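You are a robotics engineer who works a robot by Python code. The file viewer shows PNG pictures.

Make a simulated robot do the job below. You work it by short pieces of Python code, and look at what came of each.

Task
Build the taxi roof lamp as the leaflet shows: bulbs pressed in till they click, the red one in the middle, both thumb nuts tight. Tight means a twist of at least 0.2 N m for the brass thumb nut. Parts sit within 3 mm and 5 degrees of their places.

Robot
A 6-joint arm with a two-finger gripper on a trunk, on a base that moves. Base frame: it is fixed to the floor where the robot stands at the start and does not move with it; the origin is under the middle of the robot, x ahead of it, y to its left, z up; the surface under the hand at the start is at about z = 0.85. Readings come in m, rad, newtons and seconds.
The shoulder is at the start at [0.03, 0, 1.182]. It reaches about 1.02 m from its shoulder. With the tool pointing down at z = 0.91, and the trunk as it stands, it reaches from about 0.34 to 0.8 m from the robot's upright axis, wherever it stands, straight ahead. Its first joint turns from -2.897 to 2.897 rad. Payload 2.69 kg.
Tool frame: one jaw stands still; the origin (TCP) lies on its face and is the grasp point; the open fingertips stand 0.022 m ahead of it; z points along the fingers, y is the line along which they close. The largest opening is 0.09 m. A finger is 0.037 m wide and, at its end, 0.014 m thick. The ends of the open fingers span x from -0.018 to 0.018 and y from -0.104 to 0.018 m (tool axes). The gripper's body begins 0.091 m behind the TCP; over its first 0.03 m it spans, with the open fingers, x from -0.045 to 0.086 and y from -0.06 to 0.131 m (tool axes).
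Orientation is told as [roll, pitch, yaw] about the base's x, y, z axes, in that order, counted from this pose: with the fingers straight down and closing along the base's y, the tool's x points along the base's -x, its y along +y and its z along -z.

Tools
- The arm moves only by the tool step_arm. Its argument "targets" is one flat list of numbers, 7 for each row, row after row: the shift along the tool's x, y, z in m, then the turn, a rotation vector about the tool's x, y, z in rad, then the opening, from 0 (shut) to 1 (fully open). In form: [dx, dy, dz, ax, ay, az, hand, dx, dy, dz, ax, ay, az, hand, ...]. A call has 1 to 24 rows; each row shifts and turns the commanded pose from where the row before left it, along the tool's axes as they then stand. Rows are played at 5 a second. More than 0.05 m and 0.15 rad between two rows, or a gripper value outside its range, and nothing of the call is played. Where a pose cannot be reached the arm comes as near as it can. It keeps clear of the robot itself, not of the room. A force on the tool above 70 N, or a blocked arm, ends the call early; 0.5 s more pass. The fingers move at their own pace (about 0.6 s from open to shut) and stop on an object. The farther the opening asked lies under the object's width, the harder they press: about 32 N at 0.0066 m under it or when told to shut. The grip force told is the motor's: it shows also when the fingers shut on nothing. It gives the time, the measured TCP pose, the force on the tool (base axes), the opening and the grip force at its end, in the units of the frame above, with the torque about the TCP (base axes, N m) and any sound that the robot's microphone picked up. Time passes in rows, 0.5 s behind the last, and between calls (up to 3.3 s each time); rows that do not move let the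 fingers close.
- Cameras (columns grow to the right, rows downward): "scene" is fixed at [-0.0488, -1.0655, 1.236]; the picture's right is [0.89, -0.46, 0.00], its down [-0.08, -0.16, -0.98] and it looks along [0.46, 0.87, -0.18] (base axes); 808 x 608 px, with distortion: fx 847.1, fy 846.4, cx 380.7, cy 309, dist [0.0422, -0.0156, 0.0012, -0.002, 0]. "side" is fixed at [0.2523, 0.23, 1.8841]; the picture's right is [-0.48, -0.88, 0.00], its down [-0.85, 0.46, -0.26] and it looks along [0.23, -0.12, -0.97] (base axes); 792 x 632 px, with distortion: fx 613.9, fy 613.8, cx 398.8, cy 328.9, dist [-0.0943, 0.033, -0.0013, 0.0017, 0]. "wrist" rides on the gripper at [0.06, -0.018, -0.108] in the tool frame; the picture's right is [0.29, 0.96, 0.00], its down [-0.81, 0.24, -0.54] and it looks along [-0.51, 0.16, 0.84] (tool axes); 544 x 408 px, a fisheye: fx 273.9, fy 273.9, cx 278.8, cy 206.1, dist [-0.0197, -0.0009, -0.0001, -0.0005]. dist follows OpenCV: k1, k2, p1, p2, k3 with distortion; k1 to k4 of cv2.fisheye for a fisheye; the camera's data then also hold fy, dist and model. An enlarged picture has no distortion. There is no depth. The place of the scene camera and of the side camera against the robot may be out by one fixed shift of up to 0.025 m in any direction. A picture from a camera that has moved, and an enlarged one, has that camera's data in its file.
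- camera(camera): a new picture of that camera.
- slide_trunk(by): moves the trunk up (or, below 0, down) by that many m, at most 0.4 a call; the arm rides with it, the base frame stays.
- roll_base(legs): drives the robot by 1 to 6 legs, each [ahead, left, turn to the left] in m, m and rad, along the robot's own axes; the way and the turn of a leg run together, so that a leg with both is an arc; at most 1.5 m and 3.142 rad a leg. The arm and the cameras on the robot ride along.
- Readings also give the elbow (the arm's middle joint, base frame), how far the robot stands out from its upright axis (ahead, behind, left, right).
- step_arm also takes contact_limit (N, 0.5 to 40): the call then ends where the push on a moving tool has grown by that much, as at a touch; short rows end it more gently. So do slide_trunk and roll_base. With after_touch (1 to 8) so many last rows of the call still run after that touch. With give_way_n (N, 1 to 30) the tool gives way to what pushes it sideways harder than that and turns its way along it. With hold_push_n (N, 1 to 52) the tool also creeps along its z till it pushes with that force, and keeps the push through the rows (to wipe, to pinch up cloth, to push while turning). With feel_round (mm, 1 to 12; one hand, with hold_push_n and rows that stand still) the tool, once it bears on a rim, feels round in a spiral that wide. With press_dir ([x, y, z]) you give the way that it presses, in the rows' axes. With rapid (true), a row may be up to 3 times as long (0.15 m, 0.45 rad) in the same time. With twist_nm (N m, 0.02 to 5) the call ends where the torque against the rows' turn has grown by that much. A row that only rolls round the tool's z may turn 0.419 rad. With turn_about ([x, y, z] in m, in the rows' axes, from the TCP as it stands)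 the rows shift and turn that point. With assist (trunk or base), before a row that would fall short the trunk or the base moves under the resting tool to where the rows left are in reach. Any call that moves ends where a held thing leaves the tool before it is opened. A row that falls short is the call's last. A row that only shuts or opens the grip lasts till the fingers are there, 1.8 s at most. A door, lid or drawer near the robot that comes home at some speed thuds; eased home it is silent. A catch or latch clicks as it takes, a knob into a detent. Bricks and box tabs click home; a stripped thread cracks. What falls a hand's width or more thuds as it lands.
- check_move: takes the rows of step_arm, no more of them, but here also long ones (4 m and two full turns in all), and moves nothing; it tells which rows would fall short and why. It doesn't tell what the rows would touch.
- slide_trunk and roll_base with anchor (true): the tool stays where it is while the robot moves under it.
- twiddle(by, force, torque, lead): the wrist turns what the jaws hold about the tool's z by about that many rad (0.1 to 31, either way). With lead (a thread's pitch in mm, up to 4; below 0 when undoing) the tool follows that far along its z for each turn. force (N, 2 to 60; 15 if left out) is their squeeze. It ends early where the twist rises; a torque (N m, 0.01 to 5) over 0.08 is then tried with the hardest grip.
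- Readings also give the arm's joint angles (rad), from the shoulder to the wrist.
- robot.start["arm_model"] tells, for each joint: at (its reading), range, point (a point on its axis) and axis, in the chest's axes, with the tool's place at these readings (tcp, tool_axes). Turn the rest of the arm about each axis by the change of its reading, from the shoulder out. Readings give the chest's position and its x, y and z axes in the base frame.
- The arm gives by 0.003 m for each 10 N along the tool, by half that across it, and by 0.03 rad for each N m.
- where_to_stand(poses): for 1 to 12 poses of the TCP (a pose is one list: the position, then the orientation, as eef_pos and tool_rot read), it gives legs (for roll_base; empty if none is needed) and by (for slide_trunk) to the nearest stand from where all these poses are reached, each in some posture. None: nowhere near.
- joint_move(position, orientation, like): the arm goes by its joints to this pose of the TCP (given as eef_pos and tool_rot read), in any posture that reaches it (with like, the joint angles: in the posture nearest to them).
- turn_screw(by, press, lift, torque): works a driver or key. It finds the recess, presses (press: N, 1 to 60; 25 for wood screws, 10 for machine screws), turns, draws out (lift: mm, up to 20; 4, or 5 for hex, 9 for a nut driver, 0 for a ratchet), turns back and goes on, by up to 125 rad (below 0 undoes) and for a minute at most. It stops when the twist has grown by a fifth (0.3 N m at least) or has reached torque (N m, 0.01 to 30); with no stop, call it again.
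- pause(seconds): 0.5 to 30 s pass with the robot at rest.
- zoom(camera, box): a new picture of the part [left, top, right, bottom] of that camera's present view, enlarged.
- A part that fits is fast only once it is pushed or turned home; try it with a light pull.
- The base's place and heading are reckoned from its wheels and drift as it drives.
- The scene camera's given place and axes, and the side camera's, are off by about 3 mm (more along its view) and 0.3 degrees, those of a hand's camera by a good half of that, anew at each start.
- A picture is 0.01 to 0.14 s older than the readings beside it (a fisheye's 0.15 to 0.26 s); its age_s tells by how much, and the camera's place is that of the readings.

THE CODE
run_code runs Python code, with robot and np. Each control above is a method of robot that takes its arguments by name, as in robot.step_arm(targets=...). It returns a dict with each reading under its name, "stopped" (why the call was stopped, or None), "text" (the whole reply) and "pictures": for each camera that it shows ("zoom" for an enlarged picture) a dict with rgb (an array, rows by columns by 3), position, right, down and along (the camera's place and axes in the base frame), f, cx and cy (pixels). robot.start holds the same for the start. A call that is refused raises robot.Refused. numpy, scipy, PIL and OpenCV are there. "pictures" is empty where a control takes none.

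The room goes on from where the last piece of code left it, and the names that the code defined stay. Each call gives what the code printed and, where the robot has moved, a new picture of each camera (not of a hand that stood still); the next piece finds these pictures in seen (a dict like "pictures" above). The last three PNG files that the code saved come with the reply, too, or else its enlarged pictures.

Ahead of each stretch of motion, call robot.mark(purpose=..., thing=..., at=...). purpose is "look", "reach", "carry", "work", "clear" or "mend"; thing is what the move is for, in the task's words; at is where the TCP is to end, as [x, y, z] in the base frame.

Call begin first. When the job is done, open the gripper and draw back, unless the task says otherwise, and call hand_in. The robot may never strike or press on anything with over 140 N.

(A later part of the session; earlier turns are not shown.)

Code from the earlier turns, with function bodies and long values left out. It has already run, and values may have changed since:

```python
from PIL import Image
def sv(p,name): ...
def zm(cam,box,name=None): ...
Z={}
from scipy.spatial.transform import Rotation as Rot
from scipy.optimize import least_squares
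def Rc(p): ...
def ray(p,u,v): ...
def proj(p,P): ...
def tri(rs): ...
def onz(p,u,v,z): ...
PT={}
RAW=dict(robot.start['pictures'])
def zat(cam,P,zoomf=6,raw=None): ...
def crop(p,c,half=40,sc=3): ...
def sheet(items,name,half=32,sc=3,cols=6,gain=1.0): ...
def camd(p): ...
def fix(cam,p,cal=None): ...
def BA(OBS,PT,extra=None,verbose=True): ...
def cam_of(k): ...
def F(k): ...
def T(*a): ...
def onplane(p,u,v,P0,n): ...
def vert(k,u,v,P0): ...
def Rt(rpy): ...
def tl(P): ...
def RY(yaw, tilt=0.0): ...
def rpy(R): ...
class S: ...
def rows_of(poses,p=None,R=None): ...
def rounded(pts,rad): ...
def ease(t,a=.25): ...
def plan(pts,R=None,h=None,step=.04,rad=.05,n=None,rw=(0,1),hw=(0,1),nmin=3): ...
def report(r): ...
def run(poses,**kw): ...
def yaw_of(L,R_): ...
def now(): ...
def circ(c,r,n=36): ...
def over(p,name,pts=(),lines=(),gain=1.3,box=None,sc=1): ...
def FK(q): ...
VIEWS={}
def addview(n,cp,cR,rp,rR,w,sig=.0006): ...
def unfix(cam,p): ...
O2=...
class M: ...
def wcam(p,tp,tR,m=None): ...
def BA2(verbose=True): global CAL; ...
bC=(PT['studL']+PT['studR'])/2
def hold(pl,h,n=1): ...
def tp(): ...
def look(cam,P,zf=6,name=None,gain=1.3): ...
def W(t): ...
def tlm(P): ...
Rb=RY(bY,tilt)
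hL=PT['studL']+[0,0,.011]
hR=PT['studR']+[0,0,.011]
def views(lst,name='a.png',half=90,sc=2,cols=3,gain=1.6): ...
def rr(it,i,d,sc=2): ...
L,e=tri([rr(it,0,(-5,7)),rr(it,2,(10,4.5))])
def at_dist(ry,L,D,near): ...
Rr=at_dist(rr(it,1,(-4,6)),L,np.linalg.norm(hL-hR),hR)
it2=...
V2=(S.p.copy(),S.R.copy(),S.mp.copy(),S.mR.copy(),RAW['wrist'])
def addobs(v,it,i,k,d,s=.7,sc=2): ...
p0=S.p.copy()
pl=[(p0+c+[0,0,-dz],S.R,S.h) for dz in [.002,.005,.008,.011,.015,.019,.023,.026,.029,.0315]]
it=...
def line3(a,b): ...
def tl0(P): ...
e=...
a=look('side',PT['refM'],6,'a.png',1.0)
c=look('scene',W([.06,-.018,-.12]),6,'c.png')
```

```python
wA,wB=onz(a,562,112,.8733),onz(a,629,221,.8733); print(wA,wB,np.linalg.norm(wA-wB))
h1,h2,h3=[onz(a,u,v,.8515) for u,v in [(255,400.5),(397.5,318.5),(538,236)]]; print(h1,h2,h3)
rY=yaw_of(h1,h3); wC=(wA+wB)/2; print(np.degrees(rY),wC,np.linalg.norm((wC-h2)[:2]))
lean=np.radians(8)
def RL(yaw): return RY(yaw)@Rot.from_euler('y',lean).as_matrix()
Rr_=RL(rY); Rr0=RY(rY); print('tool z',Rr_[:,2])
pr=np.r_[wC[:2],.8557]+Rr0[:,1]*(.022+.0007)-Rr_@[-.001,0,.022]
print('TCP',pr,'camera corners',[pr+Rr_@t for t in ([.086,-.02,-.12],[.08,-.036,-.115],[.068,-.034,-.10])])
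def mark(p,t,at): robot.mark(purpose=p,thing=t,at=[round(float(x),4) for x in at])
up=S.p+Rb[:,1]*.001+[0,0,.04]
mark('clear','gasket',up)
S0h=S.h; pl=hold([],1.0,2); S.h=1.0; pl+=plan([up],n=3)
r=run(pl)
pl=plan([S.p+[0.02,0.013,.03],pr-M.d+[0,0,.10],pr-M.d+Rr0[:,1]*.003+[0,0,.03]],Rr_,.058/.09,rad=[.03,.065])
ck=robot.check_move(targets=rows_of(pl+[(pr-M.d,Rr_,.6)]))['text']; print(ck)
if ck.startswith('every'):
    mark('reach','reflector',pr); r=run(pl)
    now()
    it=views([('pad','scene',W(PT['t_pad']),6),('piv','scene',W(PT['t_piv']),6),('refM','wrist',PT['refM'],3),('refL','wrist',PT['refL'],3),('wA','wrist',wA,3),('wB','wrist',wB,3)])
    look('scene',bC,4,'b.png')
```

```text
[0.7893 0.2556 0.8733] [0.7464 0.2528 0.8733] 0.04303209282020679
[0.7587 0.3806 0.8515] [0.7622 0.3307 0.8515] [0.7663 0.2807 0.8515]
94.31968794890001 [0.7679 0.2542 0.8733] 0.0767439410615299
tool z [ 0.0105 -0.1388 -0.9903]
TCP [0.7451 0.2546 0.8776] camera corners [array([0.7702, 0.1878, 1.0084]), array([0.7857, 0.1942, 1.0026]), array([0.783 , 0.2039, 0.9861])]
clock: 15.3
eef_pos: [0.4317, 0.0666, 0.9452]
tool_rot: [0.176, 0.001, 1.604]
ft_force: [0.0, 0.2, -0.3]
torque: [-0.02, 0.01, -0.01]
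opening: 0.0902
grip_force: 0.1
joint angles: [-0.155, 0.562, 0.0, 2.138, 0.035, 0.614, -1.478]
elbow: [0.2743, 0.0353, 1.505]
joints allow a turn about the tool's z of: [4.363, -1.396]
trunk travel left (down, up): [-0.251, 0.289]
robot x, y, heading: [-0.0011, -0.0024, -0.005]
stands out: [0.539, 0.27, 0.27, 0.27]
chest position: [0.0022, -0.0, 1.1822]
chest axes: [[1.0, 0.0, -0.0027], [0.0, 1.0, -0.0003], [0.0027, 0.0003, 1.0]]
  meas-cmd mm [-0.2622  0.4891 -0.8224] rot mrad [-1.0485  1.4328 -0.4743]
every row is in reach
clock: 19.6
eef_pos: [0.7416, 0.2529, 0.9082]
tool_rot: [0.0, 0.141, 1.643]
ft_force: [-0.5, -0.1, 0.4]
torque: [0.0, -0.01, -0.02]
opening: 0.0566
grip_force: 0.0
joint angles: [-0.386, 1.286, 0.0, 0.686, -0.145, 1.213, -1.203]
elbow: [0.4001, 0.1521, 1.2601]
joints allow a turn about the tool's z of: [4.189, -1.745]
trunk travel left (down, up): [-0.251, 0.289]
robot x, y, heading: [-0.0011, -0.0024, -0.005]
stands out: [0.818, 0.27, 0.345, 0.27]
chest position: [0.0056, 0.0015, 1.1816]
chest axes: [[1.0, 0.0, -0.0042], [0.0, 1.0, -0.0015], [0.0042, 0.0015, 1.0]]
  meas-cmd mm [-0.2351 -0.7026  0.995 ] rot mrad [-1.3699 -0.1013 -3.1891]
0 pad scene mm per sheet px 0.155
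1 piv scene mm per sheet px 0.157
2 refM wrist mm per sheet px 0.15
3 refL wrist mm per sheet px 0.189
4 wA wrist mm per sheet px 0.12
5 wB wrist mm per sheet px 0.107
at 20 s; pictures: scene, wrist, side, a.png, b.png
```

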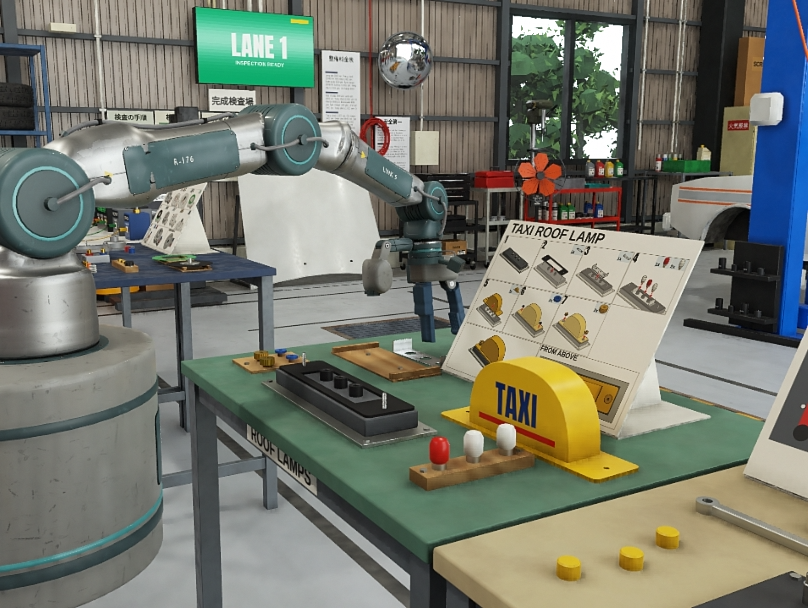

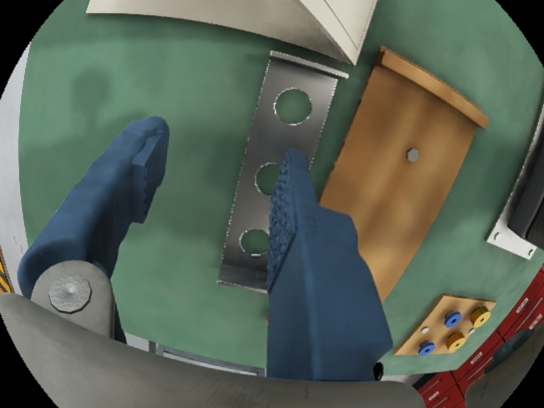

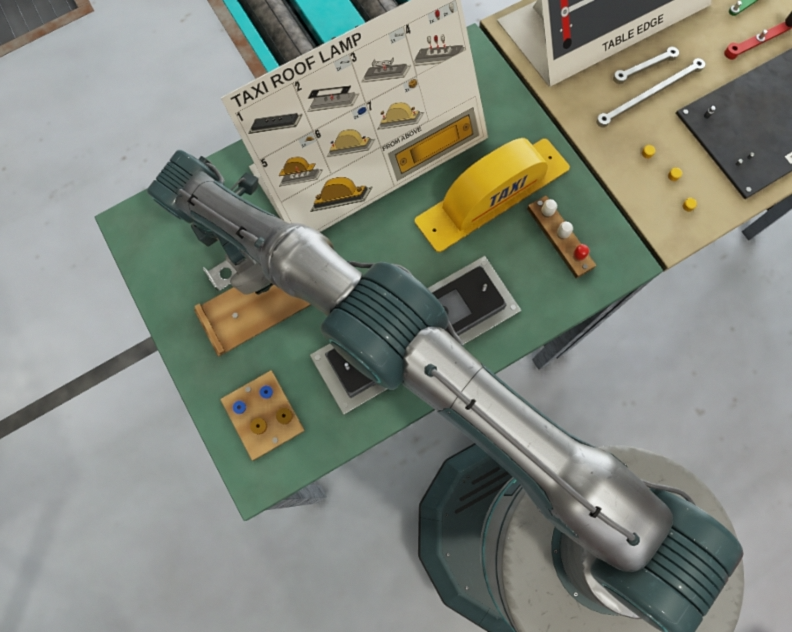

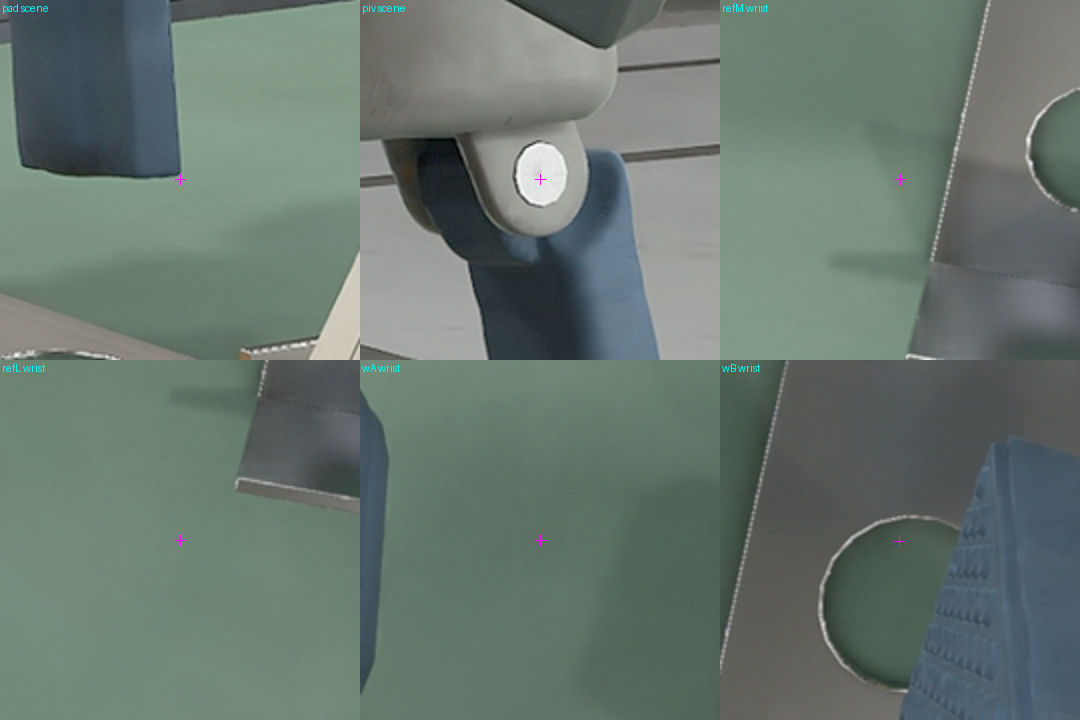

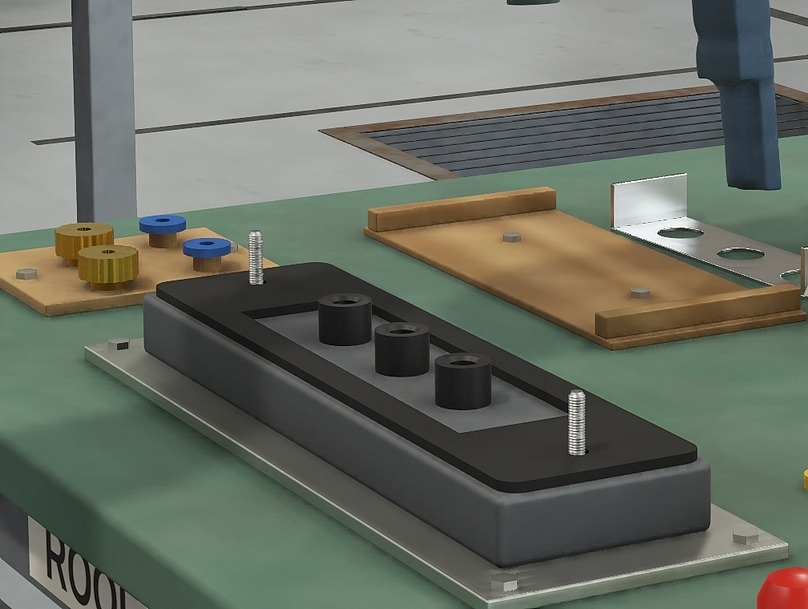

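```python
now()
wr=wcam(RAW['wrist'],tp(),S.mR)
g=onz(wr,293,106,.8515); print(g,onz(wr,256,242,.8515),onz(wr,270,53,.8733),onz(wr,348,76,.8733))
gm=g+[0,.05,0]
a=look('scene',gm,6,'a.png',1.2); b=look('wrist',g,3.2,'b.png',1.2); c=look('side',gm,5,'c.png',1.2)
```

```text
[0.7448 0.2162 0.8515] [0.7345 0.3155 0.8515] [0.7691 0.1924 0.8733] [0.7255 0.1878 0.8733]
at 20 s; pictures: a.png, b.png, c.png
```

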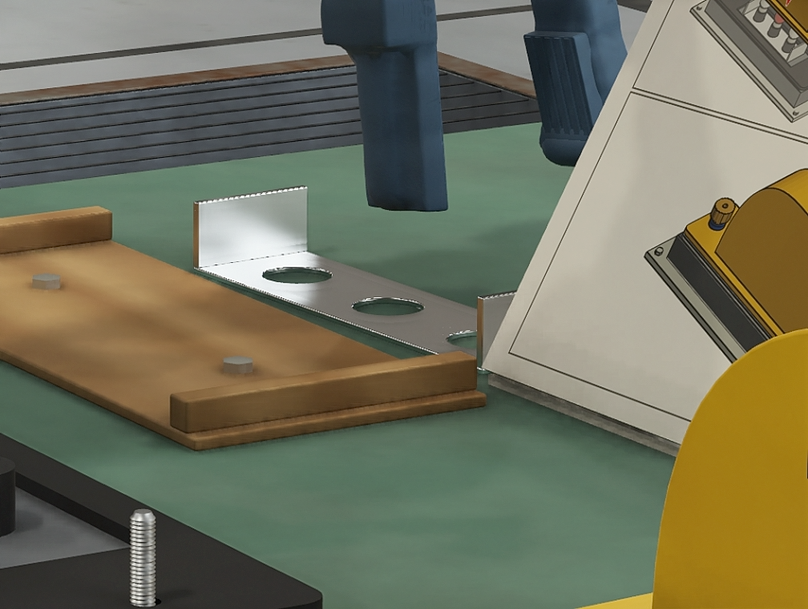

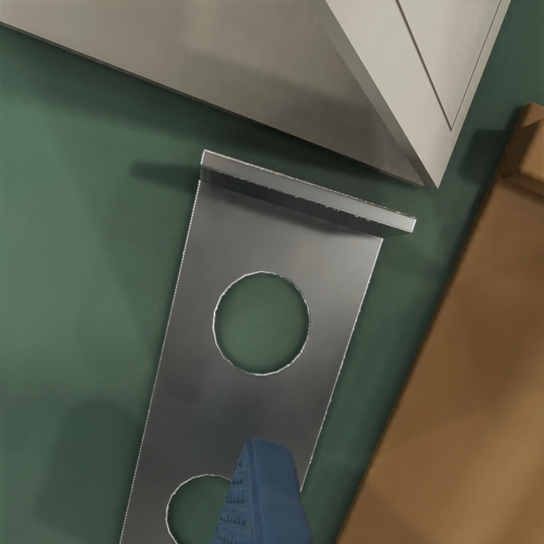

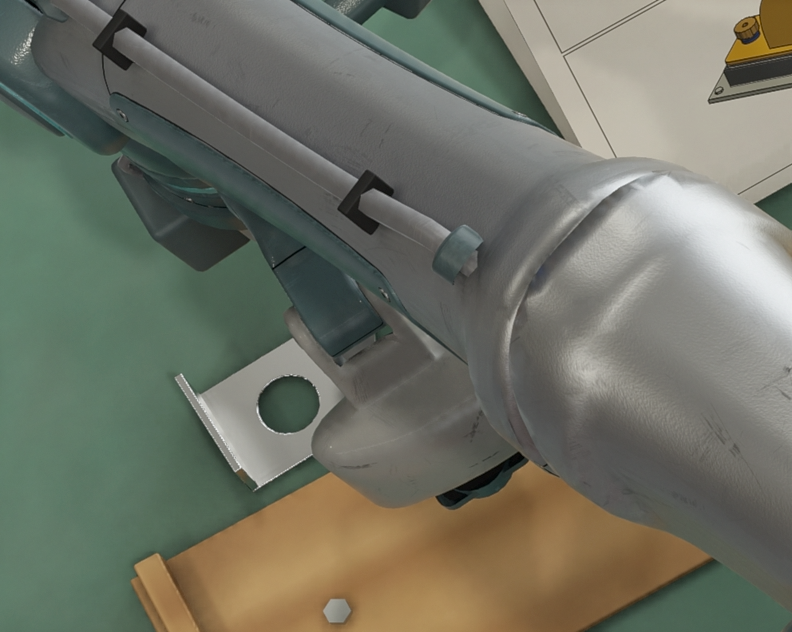

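```python
wA,wB=onz(c,179.5,374.5,.8733),onz(c,240,474,.8733); print(wA,wB,np.linalg.norm(wA-wB))
h1=onz(c,288.5,403.5,.8515); h3=onz(b,261.5,324,.8515); print(h1,h3,onz(a,297,274,.8515),onz(a,388,305.5,.8515))
rY=yaw_of(h1,h3); wC=(wA+wB)/2; print(np.degrees(rY),np.degrees(yaw_of(wA,wB))+90,wC)
Rr0=RY(rY)
pr=np.r_[wC[:2],.8558]+Rr0[:,1]*(.022+.0005)-Rr0@[0,0,.022]
pl=plan([pr-M.d+Rr0[:,1]*.003+[0,0,.031],pr-M.d+Rr0[:,1]*.003+[0,0,.022]],Rr0,rad=.009,n=5)
ck=robot.check_move(targets=rows_of(pl+[(pr-M.d,Rr0,.6)]))['text']; print(ck)
if ck.startswith('every'):
    mark('reach','reflector',pr); r=run(pl)
    now()
    it=views([('pad','scene',W(PT['t_pad']),6),('piv','scene',W(PT['t_piv']),6),('h1','wrist',h1,3),('h2','wrist',(h1+h3)/2,3),('wA','wrist',wA,3),('wB','wrist',wB,3)])
    look('scene',wC,6,'b.png')
```

```text
[0.7539 0.3447 0.8733] [0.7087 0.341  0.8733] 0.04540680415313085
[0.735  0.3167 0.8515] [0.7445 0.2163 0.8515] [0.7351 0.3174 0.8515] [0.7401 0.2675 0.8515]
95.40307362344079 94.56933962042156 [0.7313 0.3429 0.8733]
every row is in reach
clock: 20.9
eef_pos: [0.7061, 0.3394, 0.9003]
tool_rot: [0.003, 0.003, 1.665]
ft_force: [0.5, -0.1, 0.1]
torque: [0.0, -0.02, 0.02]
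opening: 0.0566
grip_force: 0.1
joint angles: [-0.468, 1.255, 0.0, 0.768, -0.002, 1.119, -1.197]
elbow: [0.3864, 0.1765, 1.2707]
joints allow a turn about the tool's z of: [4.189, -1.745]
trunk travel left (down, up): [-0.251, 0.289]
robot x, y, heading: [-0.0011, -0.0024, -0.005]
stands out: [0.782, 0.27, 0.396, 0.27]
chest position: [0.0056, 0.0019, 1.1815]
chest axes: [[1.0, -0.0001, -0.0042], [0.0001, 1.0, -0.0019], [0.0042, 0.0019, 1.0]]
  meas-cmd mm [ 0.4419 -0.3225  0.9201] rot mrad [-3.269   2.7043 -0.1023]
0 pad scene mm per sheet px 0.161
1 piv scene mm per sheet px 0.162
2 h1 wrist mm per sheet px 0.124
3 h2 wrist mm per sheet px 0.104
4 wA wrist mm per sheet px 0.116
5 wB wrist mm per sheet px 0.101
at 21 s; pictures: scene, wrist, side, a.png, b.png
```

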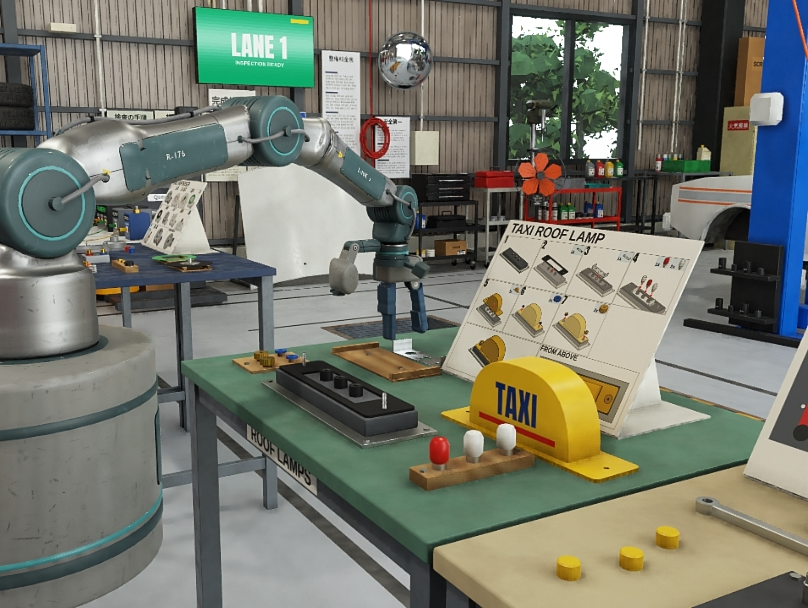

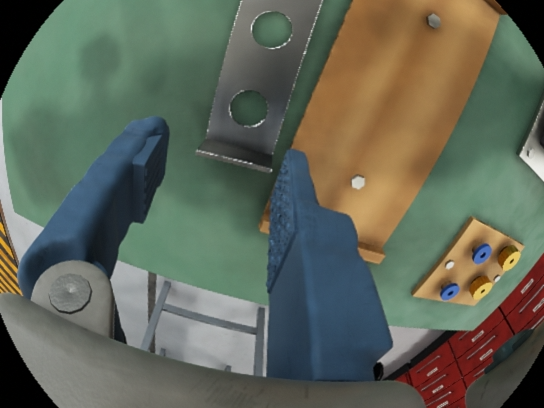

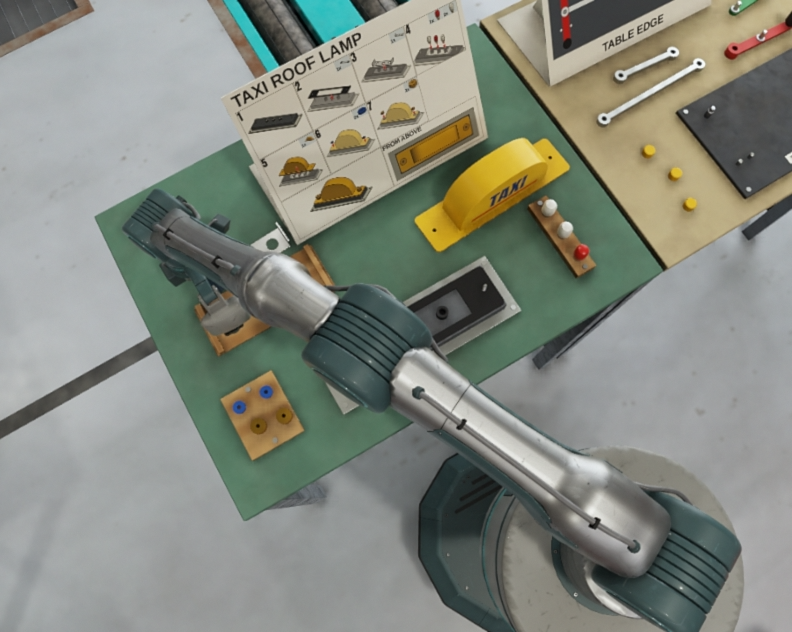

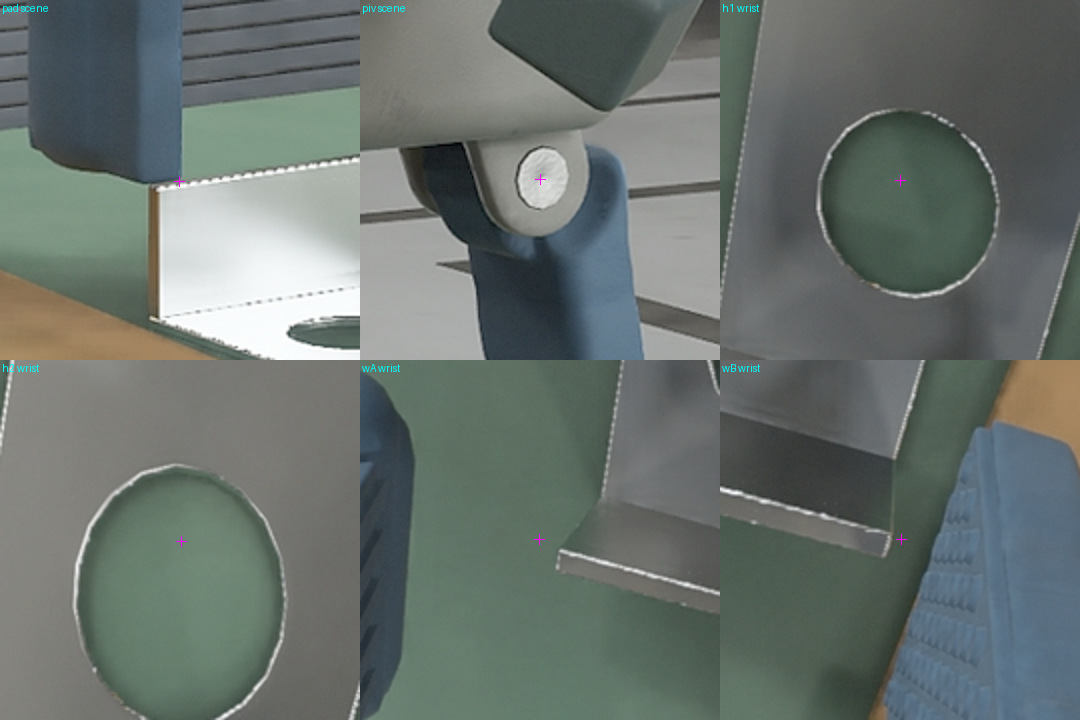

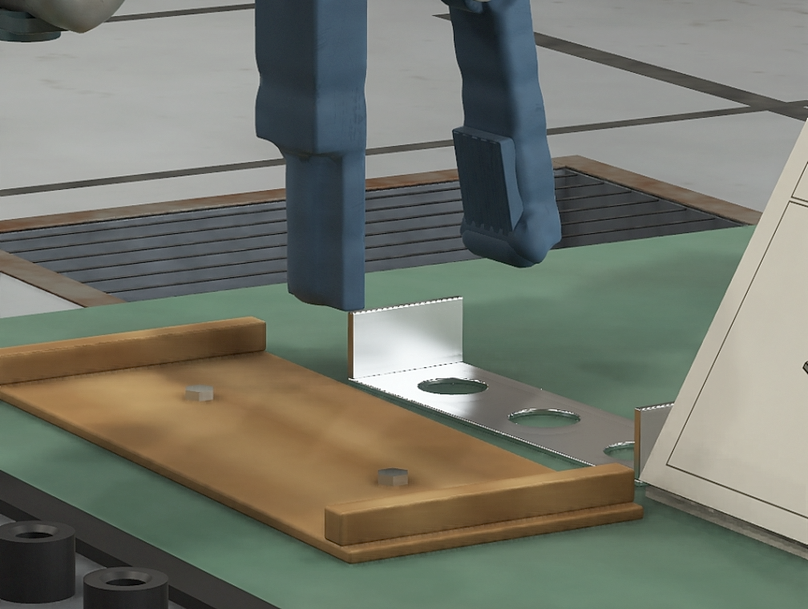

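```python
def pz(it,i,d,z,sc=2):
    o,v=rr(it,i,d,sc); return o+v*(z-o[2])/v[2]
wA2,wB2=pz(it,4,(19,21),.8733),pz(it,5,(-13,6),.8733); H1,H2=pz(it,2,(8,23),.8515),pz(it,3,(-1,56),.8515)
print(wA2,wB2,H1,H2,tlm(wB2))
Rr_=RY(rY,np.radians(3))
pr=wB2+Rr0[:,1]*.0002-Rr_@[0,0,.004]; print(pr,pr+Rr_@[0,0,.022])
pl=plan([pr-M.d+Rr0[:,1]*.002+[0,0,.008],pr-M.d],Rr_,n=4,rad=.004)
r=run(hold(pl,.033/.09,2))
now()
look('scene',wC,6,'a.png'); b=look('wrist',wC,2,'b.png')
```

```text
[0.7513 0.3464 0.8733] [0.7096 0.3422 0.8733] [0.7332 0.3189 0.8515] [0.7382 0.2709 0.8515] [-0.0014 -0.004   0.0265]
[0.7097 0.3422 0.8773] [0.7085 0.3421 0.8553]
clock: 22.7
eef_pos: [0.7089, 0.3437, 0.8764]
tool_rot: [0.054, 0.0, 1.666]
ft_force: [0.5, -0.2, 0.9]
mean force: [0.26, -0.26, -0.06]
torque: [-0.02, -0.03, 0.0]
opening: 0.0429
grip_force: 31.7
joint angles: [-0.463, 1.382, 0.0, 0.564, 0.021, 1.244, -1.211]
elbow: [0.395, 0.1815, 1.2204]
joints allow a turn about the tool's z of: [4.189, -1.745]
trunk travel left (down, up): [-0.251, 0.289]
robot x, y, heading: [-0.0011, -0.0024, -0.005]
stands out: [0.779, 0.27, 0.398, 0.27]
chest position: [0.0055, 0.0019, 1.1815]
chest axes: [[1.0, 0.0, -0.0042], [0.0, 1.0, -0.0019], [0.0042, 0.0019, 1.0]]
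  meas-cmd mm [-0.4987  2.2721 -0.4744] rot mrad [-0.1552  1.6328  0.9022]
at 23 s; pictures: scene, wrist, side, a.png, b.png
```

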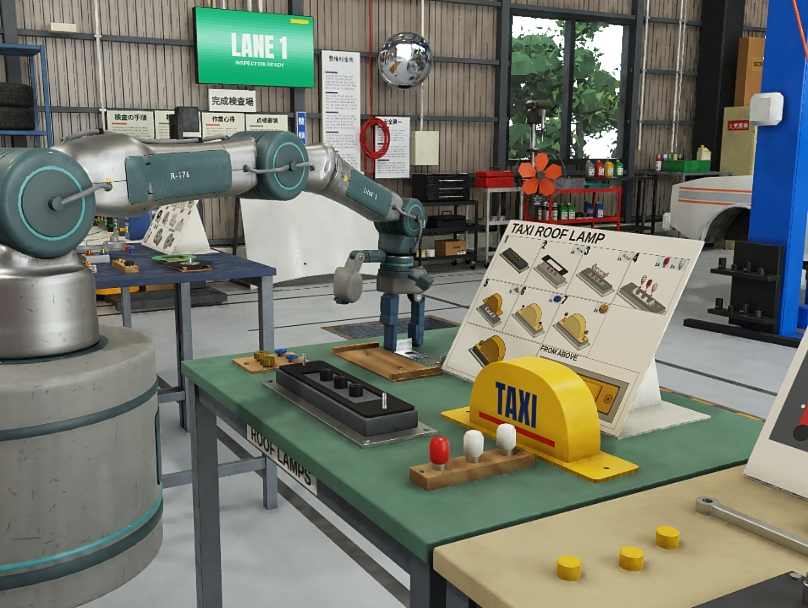

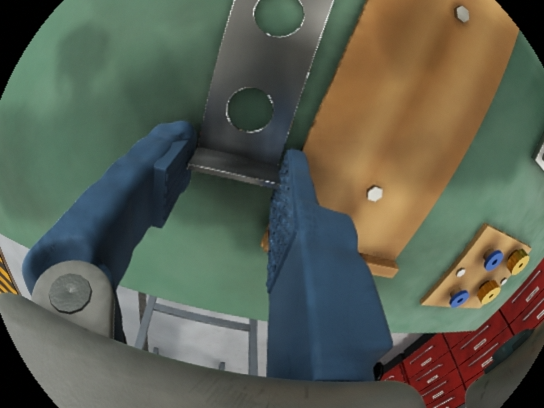

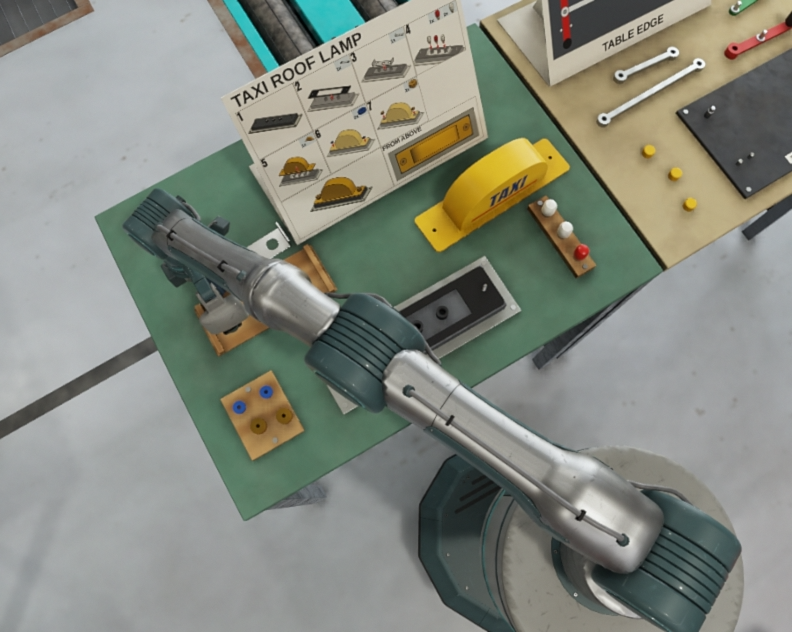

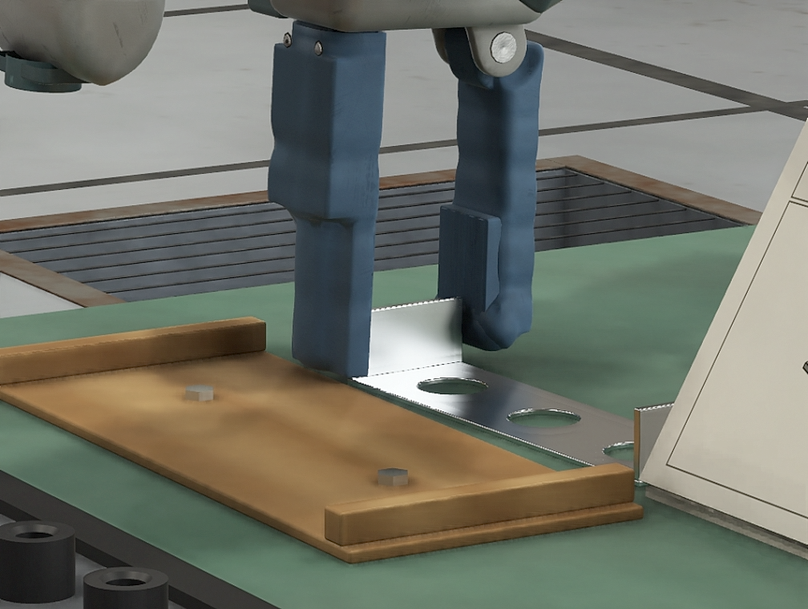

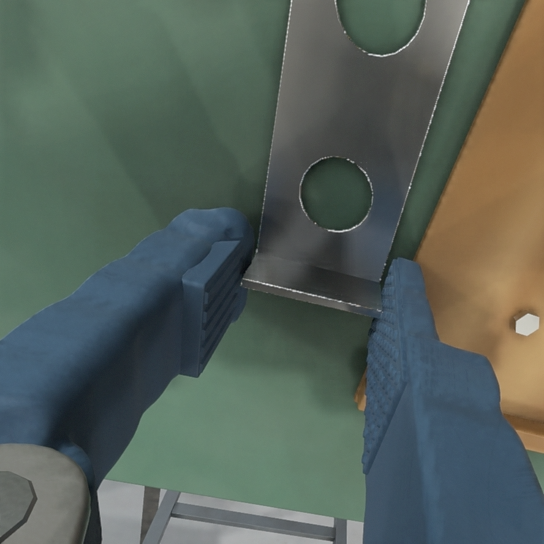

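```python
A_,B_=onz(b,244,284,.8733),onz(b,381,313,.8733); print(A_,B_,np.linalg.norm(A_-B_),onz(b,336,194.5,.8515),b['age_s'])
def fit_circle(p,c,r,pol=0,n=48,rng=.003,show=None):
    # find a horizontal circle of about radius r near c from its edges; pol=+1: brighter outside, -1: darker outside, 0: any
    from scipy.ndimage import map_coordinates,gaussian_filter
    im=np.stack([gaussian_filter(p['rgb'][...,k].astype(float),.8) for k in range(3)],-1); c=np.array(c,float)
    for itn in range(4):
        ds=np.linspace(-rng,rng,61); pts=[]
        for t in np.linspace(0,2*np.pi,n,endpoint=False):
            e=np.array([np.cos(t),np.sin(t),0]); uv=proj(p,c+(r+ds)[:,None]*e)
            if uv.min()<1 or uv[:,0].max()>im.shape[1]-2 or uv[:,1].max()>im.shape[0]-2: continue
            v=np.stack([map_coordinates(im[...,k],[uv[:,1],uv[:,0]],order=1) for k in range(3)],-1); g=np.gradient(v,axis=0)
            s=pol(g) if callable(pol) else (np.linalg.norm(g,axis=1) if pol==0 else pol*g.sum(1))
            pts.append((c+(r+ds[np.argmax(s)])*e)[:2])
        pts=np.array(pts)
        s=least_squares(lambda x:np.linalg.norm(pts-x[:2],axis=1)-x[2],np.r_[c[:2],r],loss='cauchy',f_scale=.00015,x_scale=.001)
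        c[:2]=s.x[:2]; r=s.x[2]; rng=max(rng*.6,.0008)
    return c,r,float(np.median(np.abs(s.fun)))
green=lambda g:-(2*g[:,1]-g[:,0]-g[:,2])
for nm,P_ in [('h1',h1),('h2',(h1+h3)/2)]:
    print(nm,'wrist',fit_circle(look('wrist',P_,3),P_,.0115,green))
print('h3 side',fit_circle(look('side',h3,6),h3,.0115,green),'h1 side',fit_circle(c,h1,.0115,green))
print('hover',fit_circle(it[2][1],H1,.0115,green),fit_circle(it[3][1],H2,.0115,green))
```

```text
[0.7523 0.3448 0.8733] [0.7103 0.3395 0.8733] 0.04230933920119706 [0.7344 0.3155 0.8515] 0.252
h1 wrist (array([0.7343, 0.3158, 0.8515]), np.float64(0.011314819454724309), 9.274546037086554e-05)
h2 wrist (array([0.7392, 0.2662, 0.8515]), np.float64(0.011332484058206312), 5.176283709293003e-05)
h3 side (array([0.7446, 0.2171, 0.8515]), np.float64(0.011207477478137664), 8.256314847084837e-05) h1 side (array([0.7348, 0.3168, 0.8515]), np.float64(0.010941193785434823), 0.0001513785089386462)
hover (array([0.7331, 0.3192, 0.8515]), np.float64(0.010881613376131388), 0.00013393566035817261) (array([0.738 , 0.2712, 0.8515]), np.float64(0.010874086592412594), 5.001750409073299e-05)
at 23 s; pictures: 177_zoom.png, 178_zoom.png, 179_zoom.png
```

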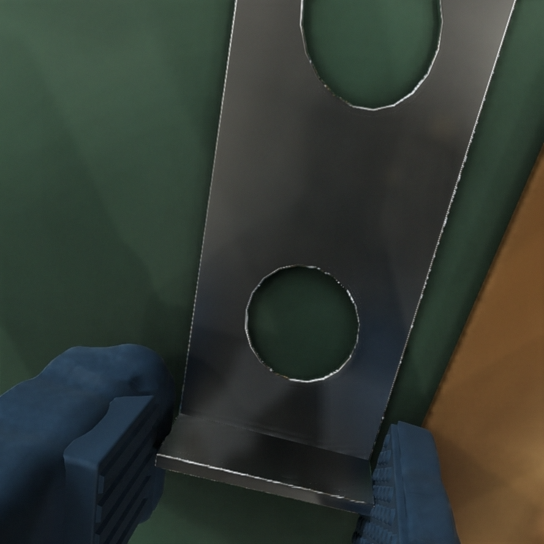

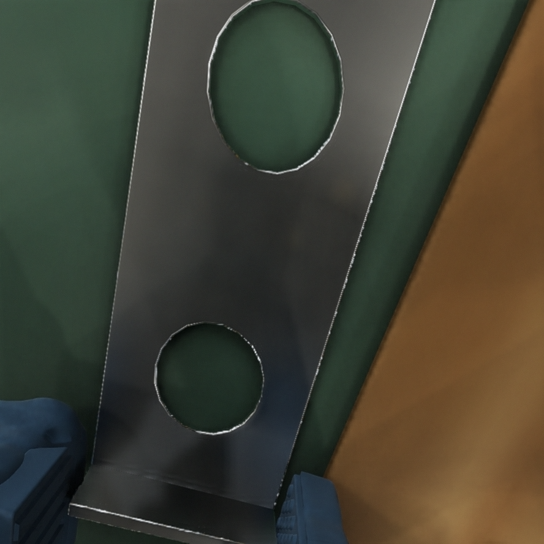

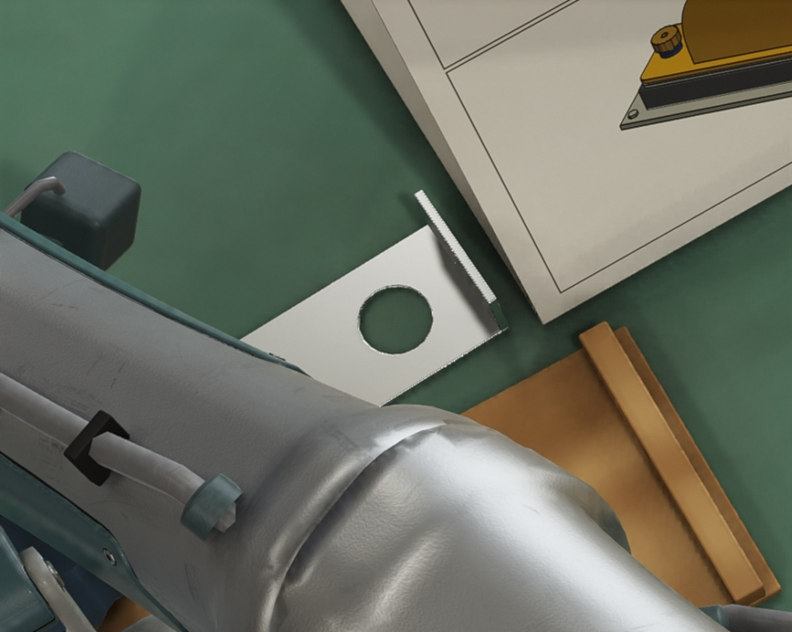

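```python
t1=tlm(np.array([.7343,.3158,.8515])); t2=tlm(np.array([.7392,.2662,.8515]))
bY=yaw_of(PT['studL'],PT['studR']); bC=(PT['studL']+PT['studR'])/2
Rq=Rot.from_euler('z',bY-np.radians(95.62)).as_matrix()
Rp=Rq@S.R
pp=np.r_[PT['sockL'][:2],.8817+.0015]-Rq@S.mR@t1-M.d+[.0004,0,0]
hov=pp+[0,0,.016+.006]
mark('carry','reflector',pp)
pl=plan([S.p+[0,0,.04],S.p+[-.065,0,.078],hov+[0,0,.027],hov],Rp,rad=[.022,.04,.027],step=.032,rw=(.2,.9))
r=run(hold(pl,S.h,1))
now()
def fit3(cam,P_,r0,pol,zf=3,rng=.003):
    # circle of known radius r0: gives its centre in 3D from one picture
    p=look(cam,P_,zf); c_,r_,e=fit_circle(p,P_,r0,pol,rng=rng)
    return p['position']+(c_-p['position'])*r0/r_,c_,r_,e,p
for nm,t,k in [('h1',t1,'sockL'),('h2',t2,'sockM')]:
    q=fit3('wrist',W(t),.01132,0); print(nm,'in hand change mm',(q[0]-W(t))*1000,(q[1]-W(t))*1000,q[2:4])
a=look('scene',PT['sockM'],6,'a.png'); b=look('wrist',W(t1),2.2,'b.png'); c=look('side',PT['sockM'],6,'c.png')
```

```text
clock: 27.1
eef_pos: [0.447, 0.146, 0.931]
tool_rot: [0.053, 0.002, 1.601]
ft_force: [-0.6, 0.5, -1.0]
torque: [0.05, 0.02, 0.02]
opening: 0.0429
grip_force: 31.6
joint angles: [-0.328, 0.595, 0.0, 2.122, 0.031, 0.475, -1.299]
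elbow: [0.2774, 0.084, 1.4991]
joints allow a turn about the tool's z of: [4.189, -1.571]
trunk travel left (down, up): [-0.251, 0.289]
robot x, y, heading: [-0.0011, -0.0024, -0.005]
stands out: [0.517, 0.27, 0.27, 0.27]
chest position: [0.0037, 0.0017, 1.1814]
chest axes: [[1.0, 0.0, -0.0029], [0.0, 1.0, -0.0008], [0.0029, 0.0008, 1.0]]
  meas-cmd mm [0.7316 1.859  0.4256] rot mrad [-2.0184  0.5795  0.1015]
h1 in hand change mm [-0.0259  0.1895 -0.6202] [-0.0127  0.0438  0.    ] (np.float64(0.011267276903478077), 5.367940812236148e-05)
h2 in hand change mm [ 0.0021  0.033  -0.0445] [0.0025 0.0393 0.    ] (np.float64(0.01131620142186507), 5.0161013537074195e-05)
at 27 s; pictures: scene, wrist, side, a.png, b.png, c.png
```

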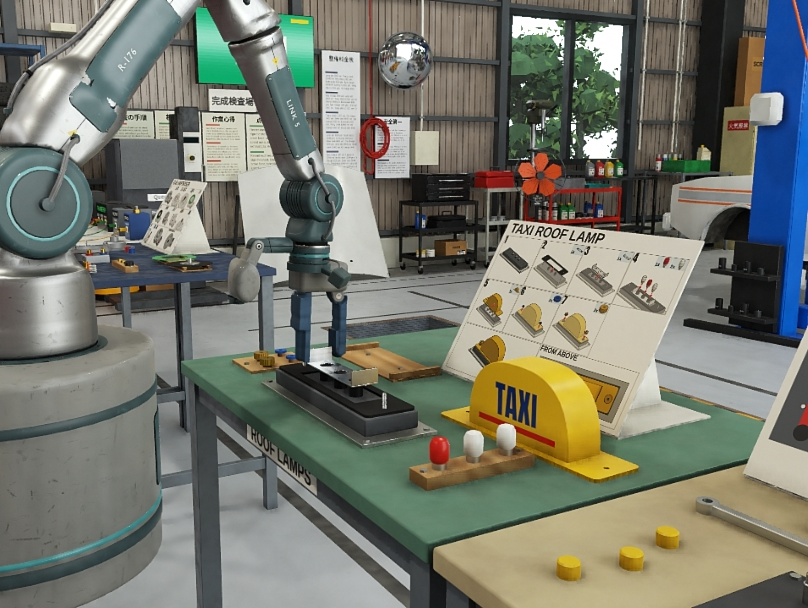

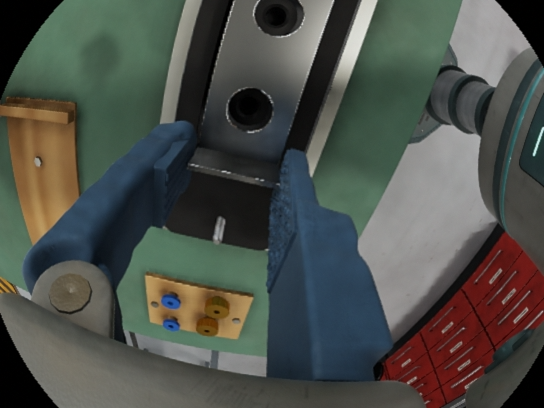

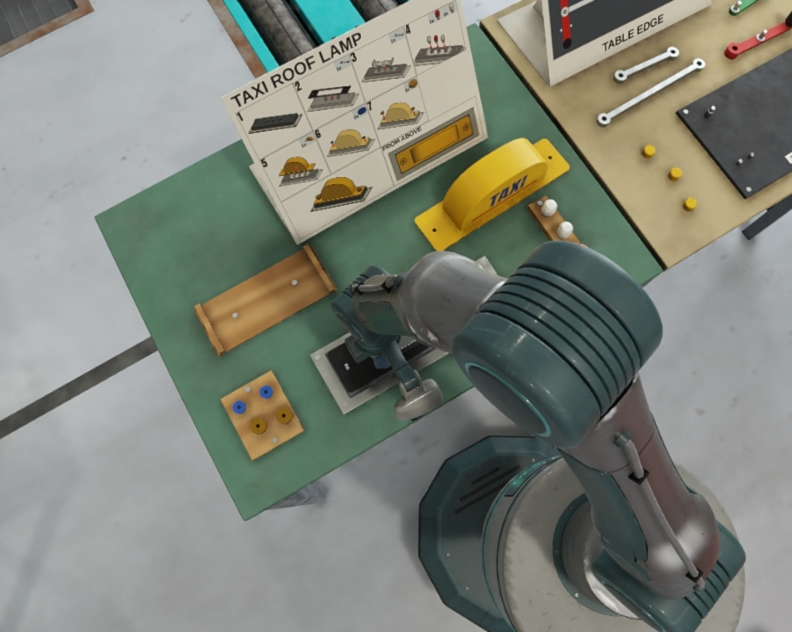

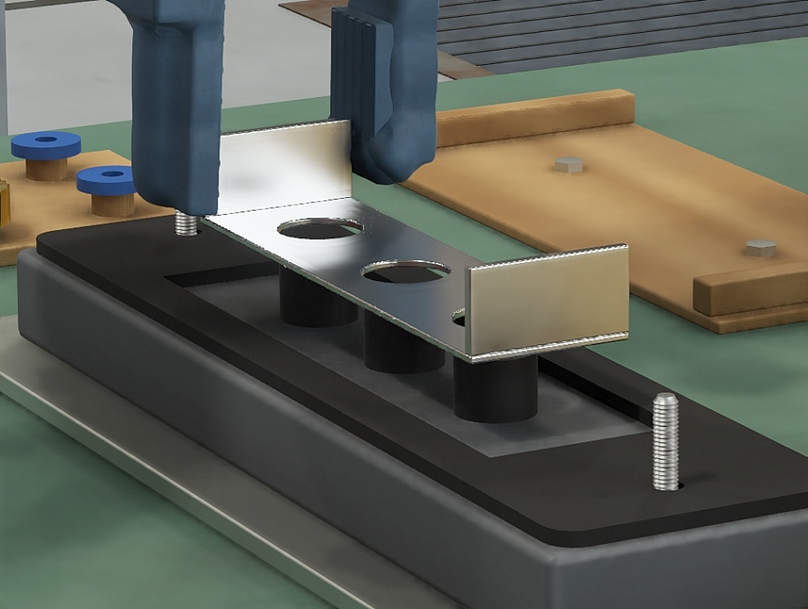

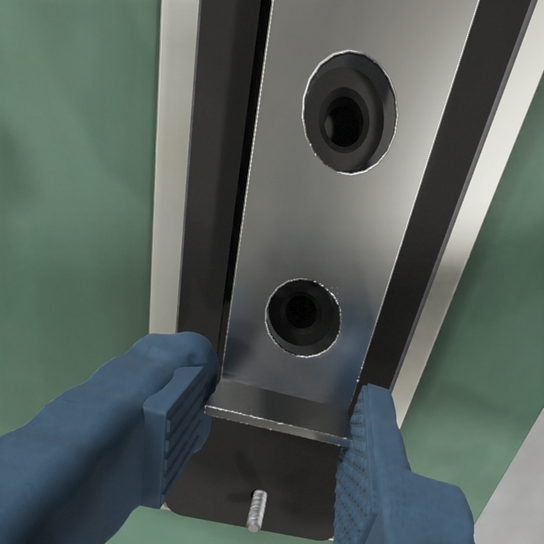

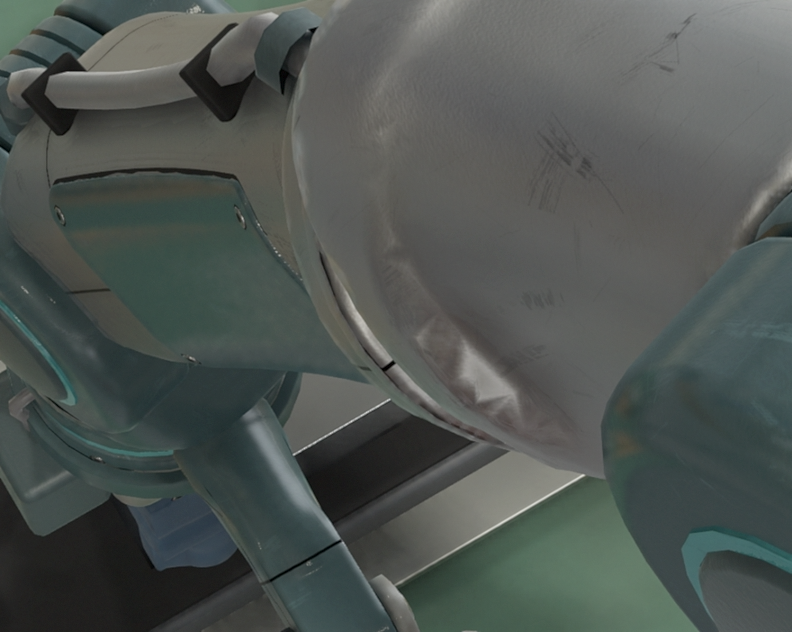

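```python
ims=[]
for t,k in [(t1,'sockL'),(t2,'sockM')]:
    p=look('wrist',PT[k],5)
    c_,r_,e=fit_circle(p,PT[k],.0067,1,rng=.0012); c2,r2,e2=fit_circle(p,PT[k]-[0,0,.0016],.0051,1,rng=.0012)
    print(k,'seen-known',(c_-PT[k])*1000,r_,e,(c2-PT[k])*1000,r2,e2,'hole-socket',(W(t)-c_)*1000)
    over(p,'t.png',[c_],[circ(c_,r_)],gain=2.6); ims.append(Image.open('t.png').copy())
o=Image.new('RGB',(1088,544)); o.paste(ims[0],(0,0)); o.paste(ims[1],(544,0)); o.save('b.png')
it=views([('h1','scene',PT['sockL']+[0,0,.0076],6),('h2','scene',PT['sockM']+[0,0,.0076],6),('piv','scene',W(PT['t_piv']),6),('pad','scene',W(PT['t_pad']),6),('studL','wrist',PT['studL'],6),('wash2','wrist',PT['wash2'],6)])
```

```text
sockL seen-known [ 0.7713 -0.5406  0.    ] 0.005666712953039812 0.0001711656819277916 [ 1.4886  0.2048 -1.6   ] 0.005115710840327056 2.7261729786813224e-05 hole-socket [-0.3663  0.4716  7.7111]
sockM seen-known [-1.8215 -0.7033  0.    ] 0.0069561672397614105 0.0002506632155869649 [ 0.0782 -0.0131 -1.6   ] 0.005311311791777489 0.00027173049756692384 hole-socket [2.2993 0.6962 7.7822]
0 h1 scene mm per sheet px 0.132
1 h2 scene mm per sheet px 0.128
2 piv scene mm per sheet px 0.134
3 pad scene mm per sheet px 0.132
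4 studL wrist mm per sheet px 0.057
5 wash2 wrist mm per sheet px 0.118
at 27 s; pictures: t.png, b.png, a.png
```

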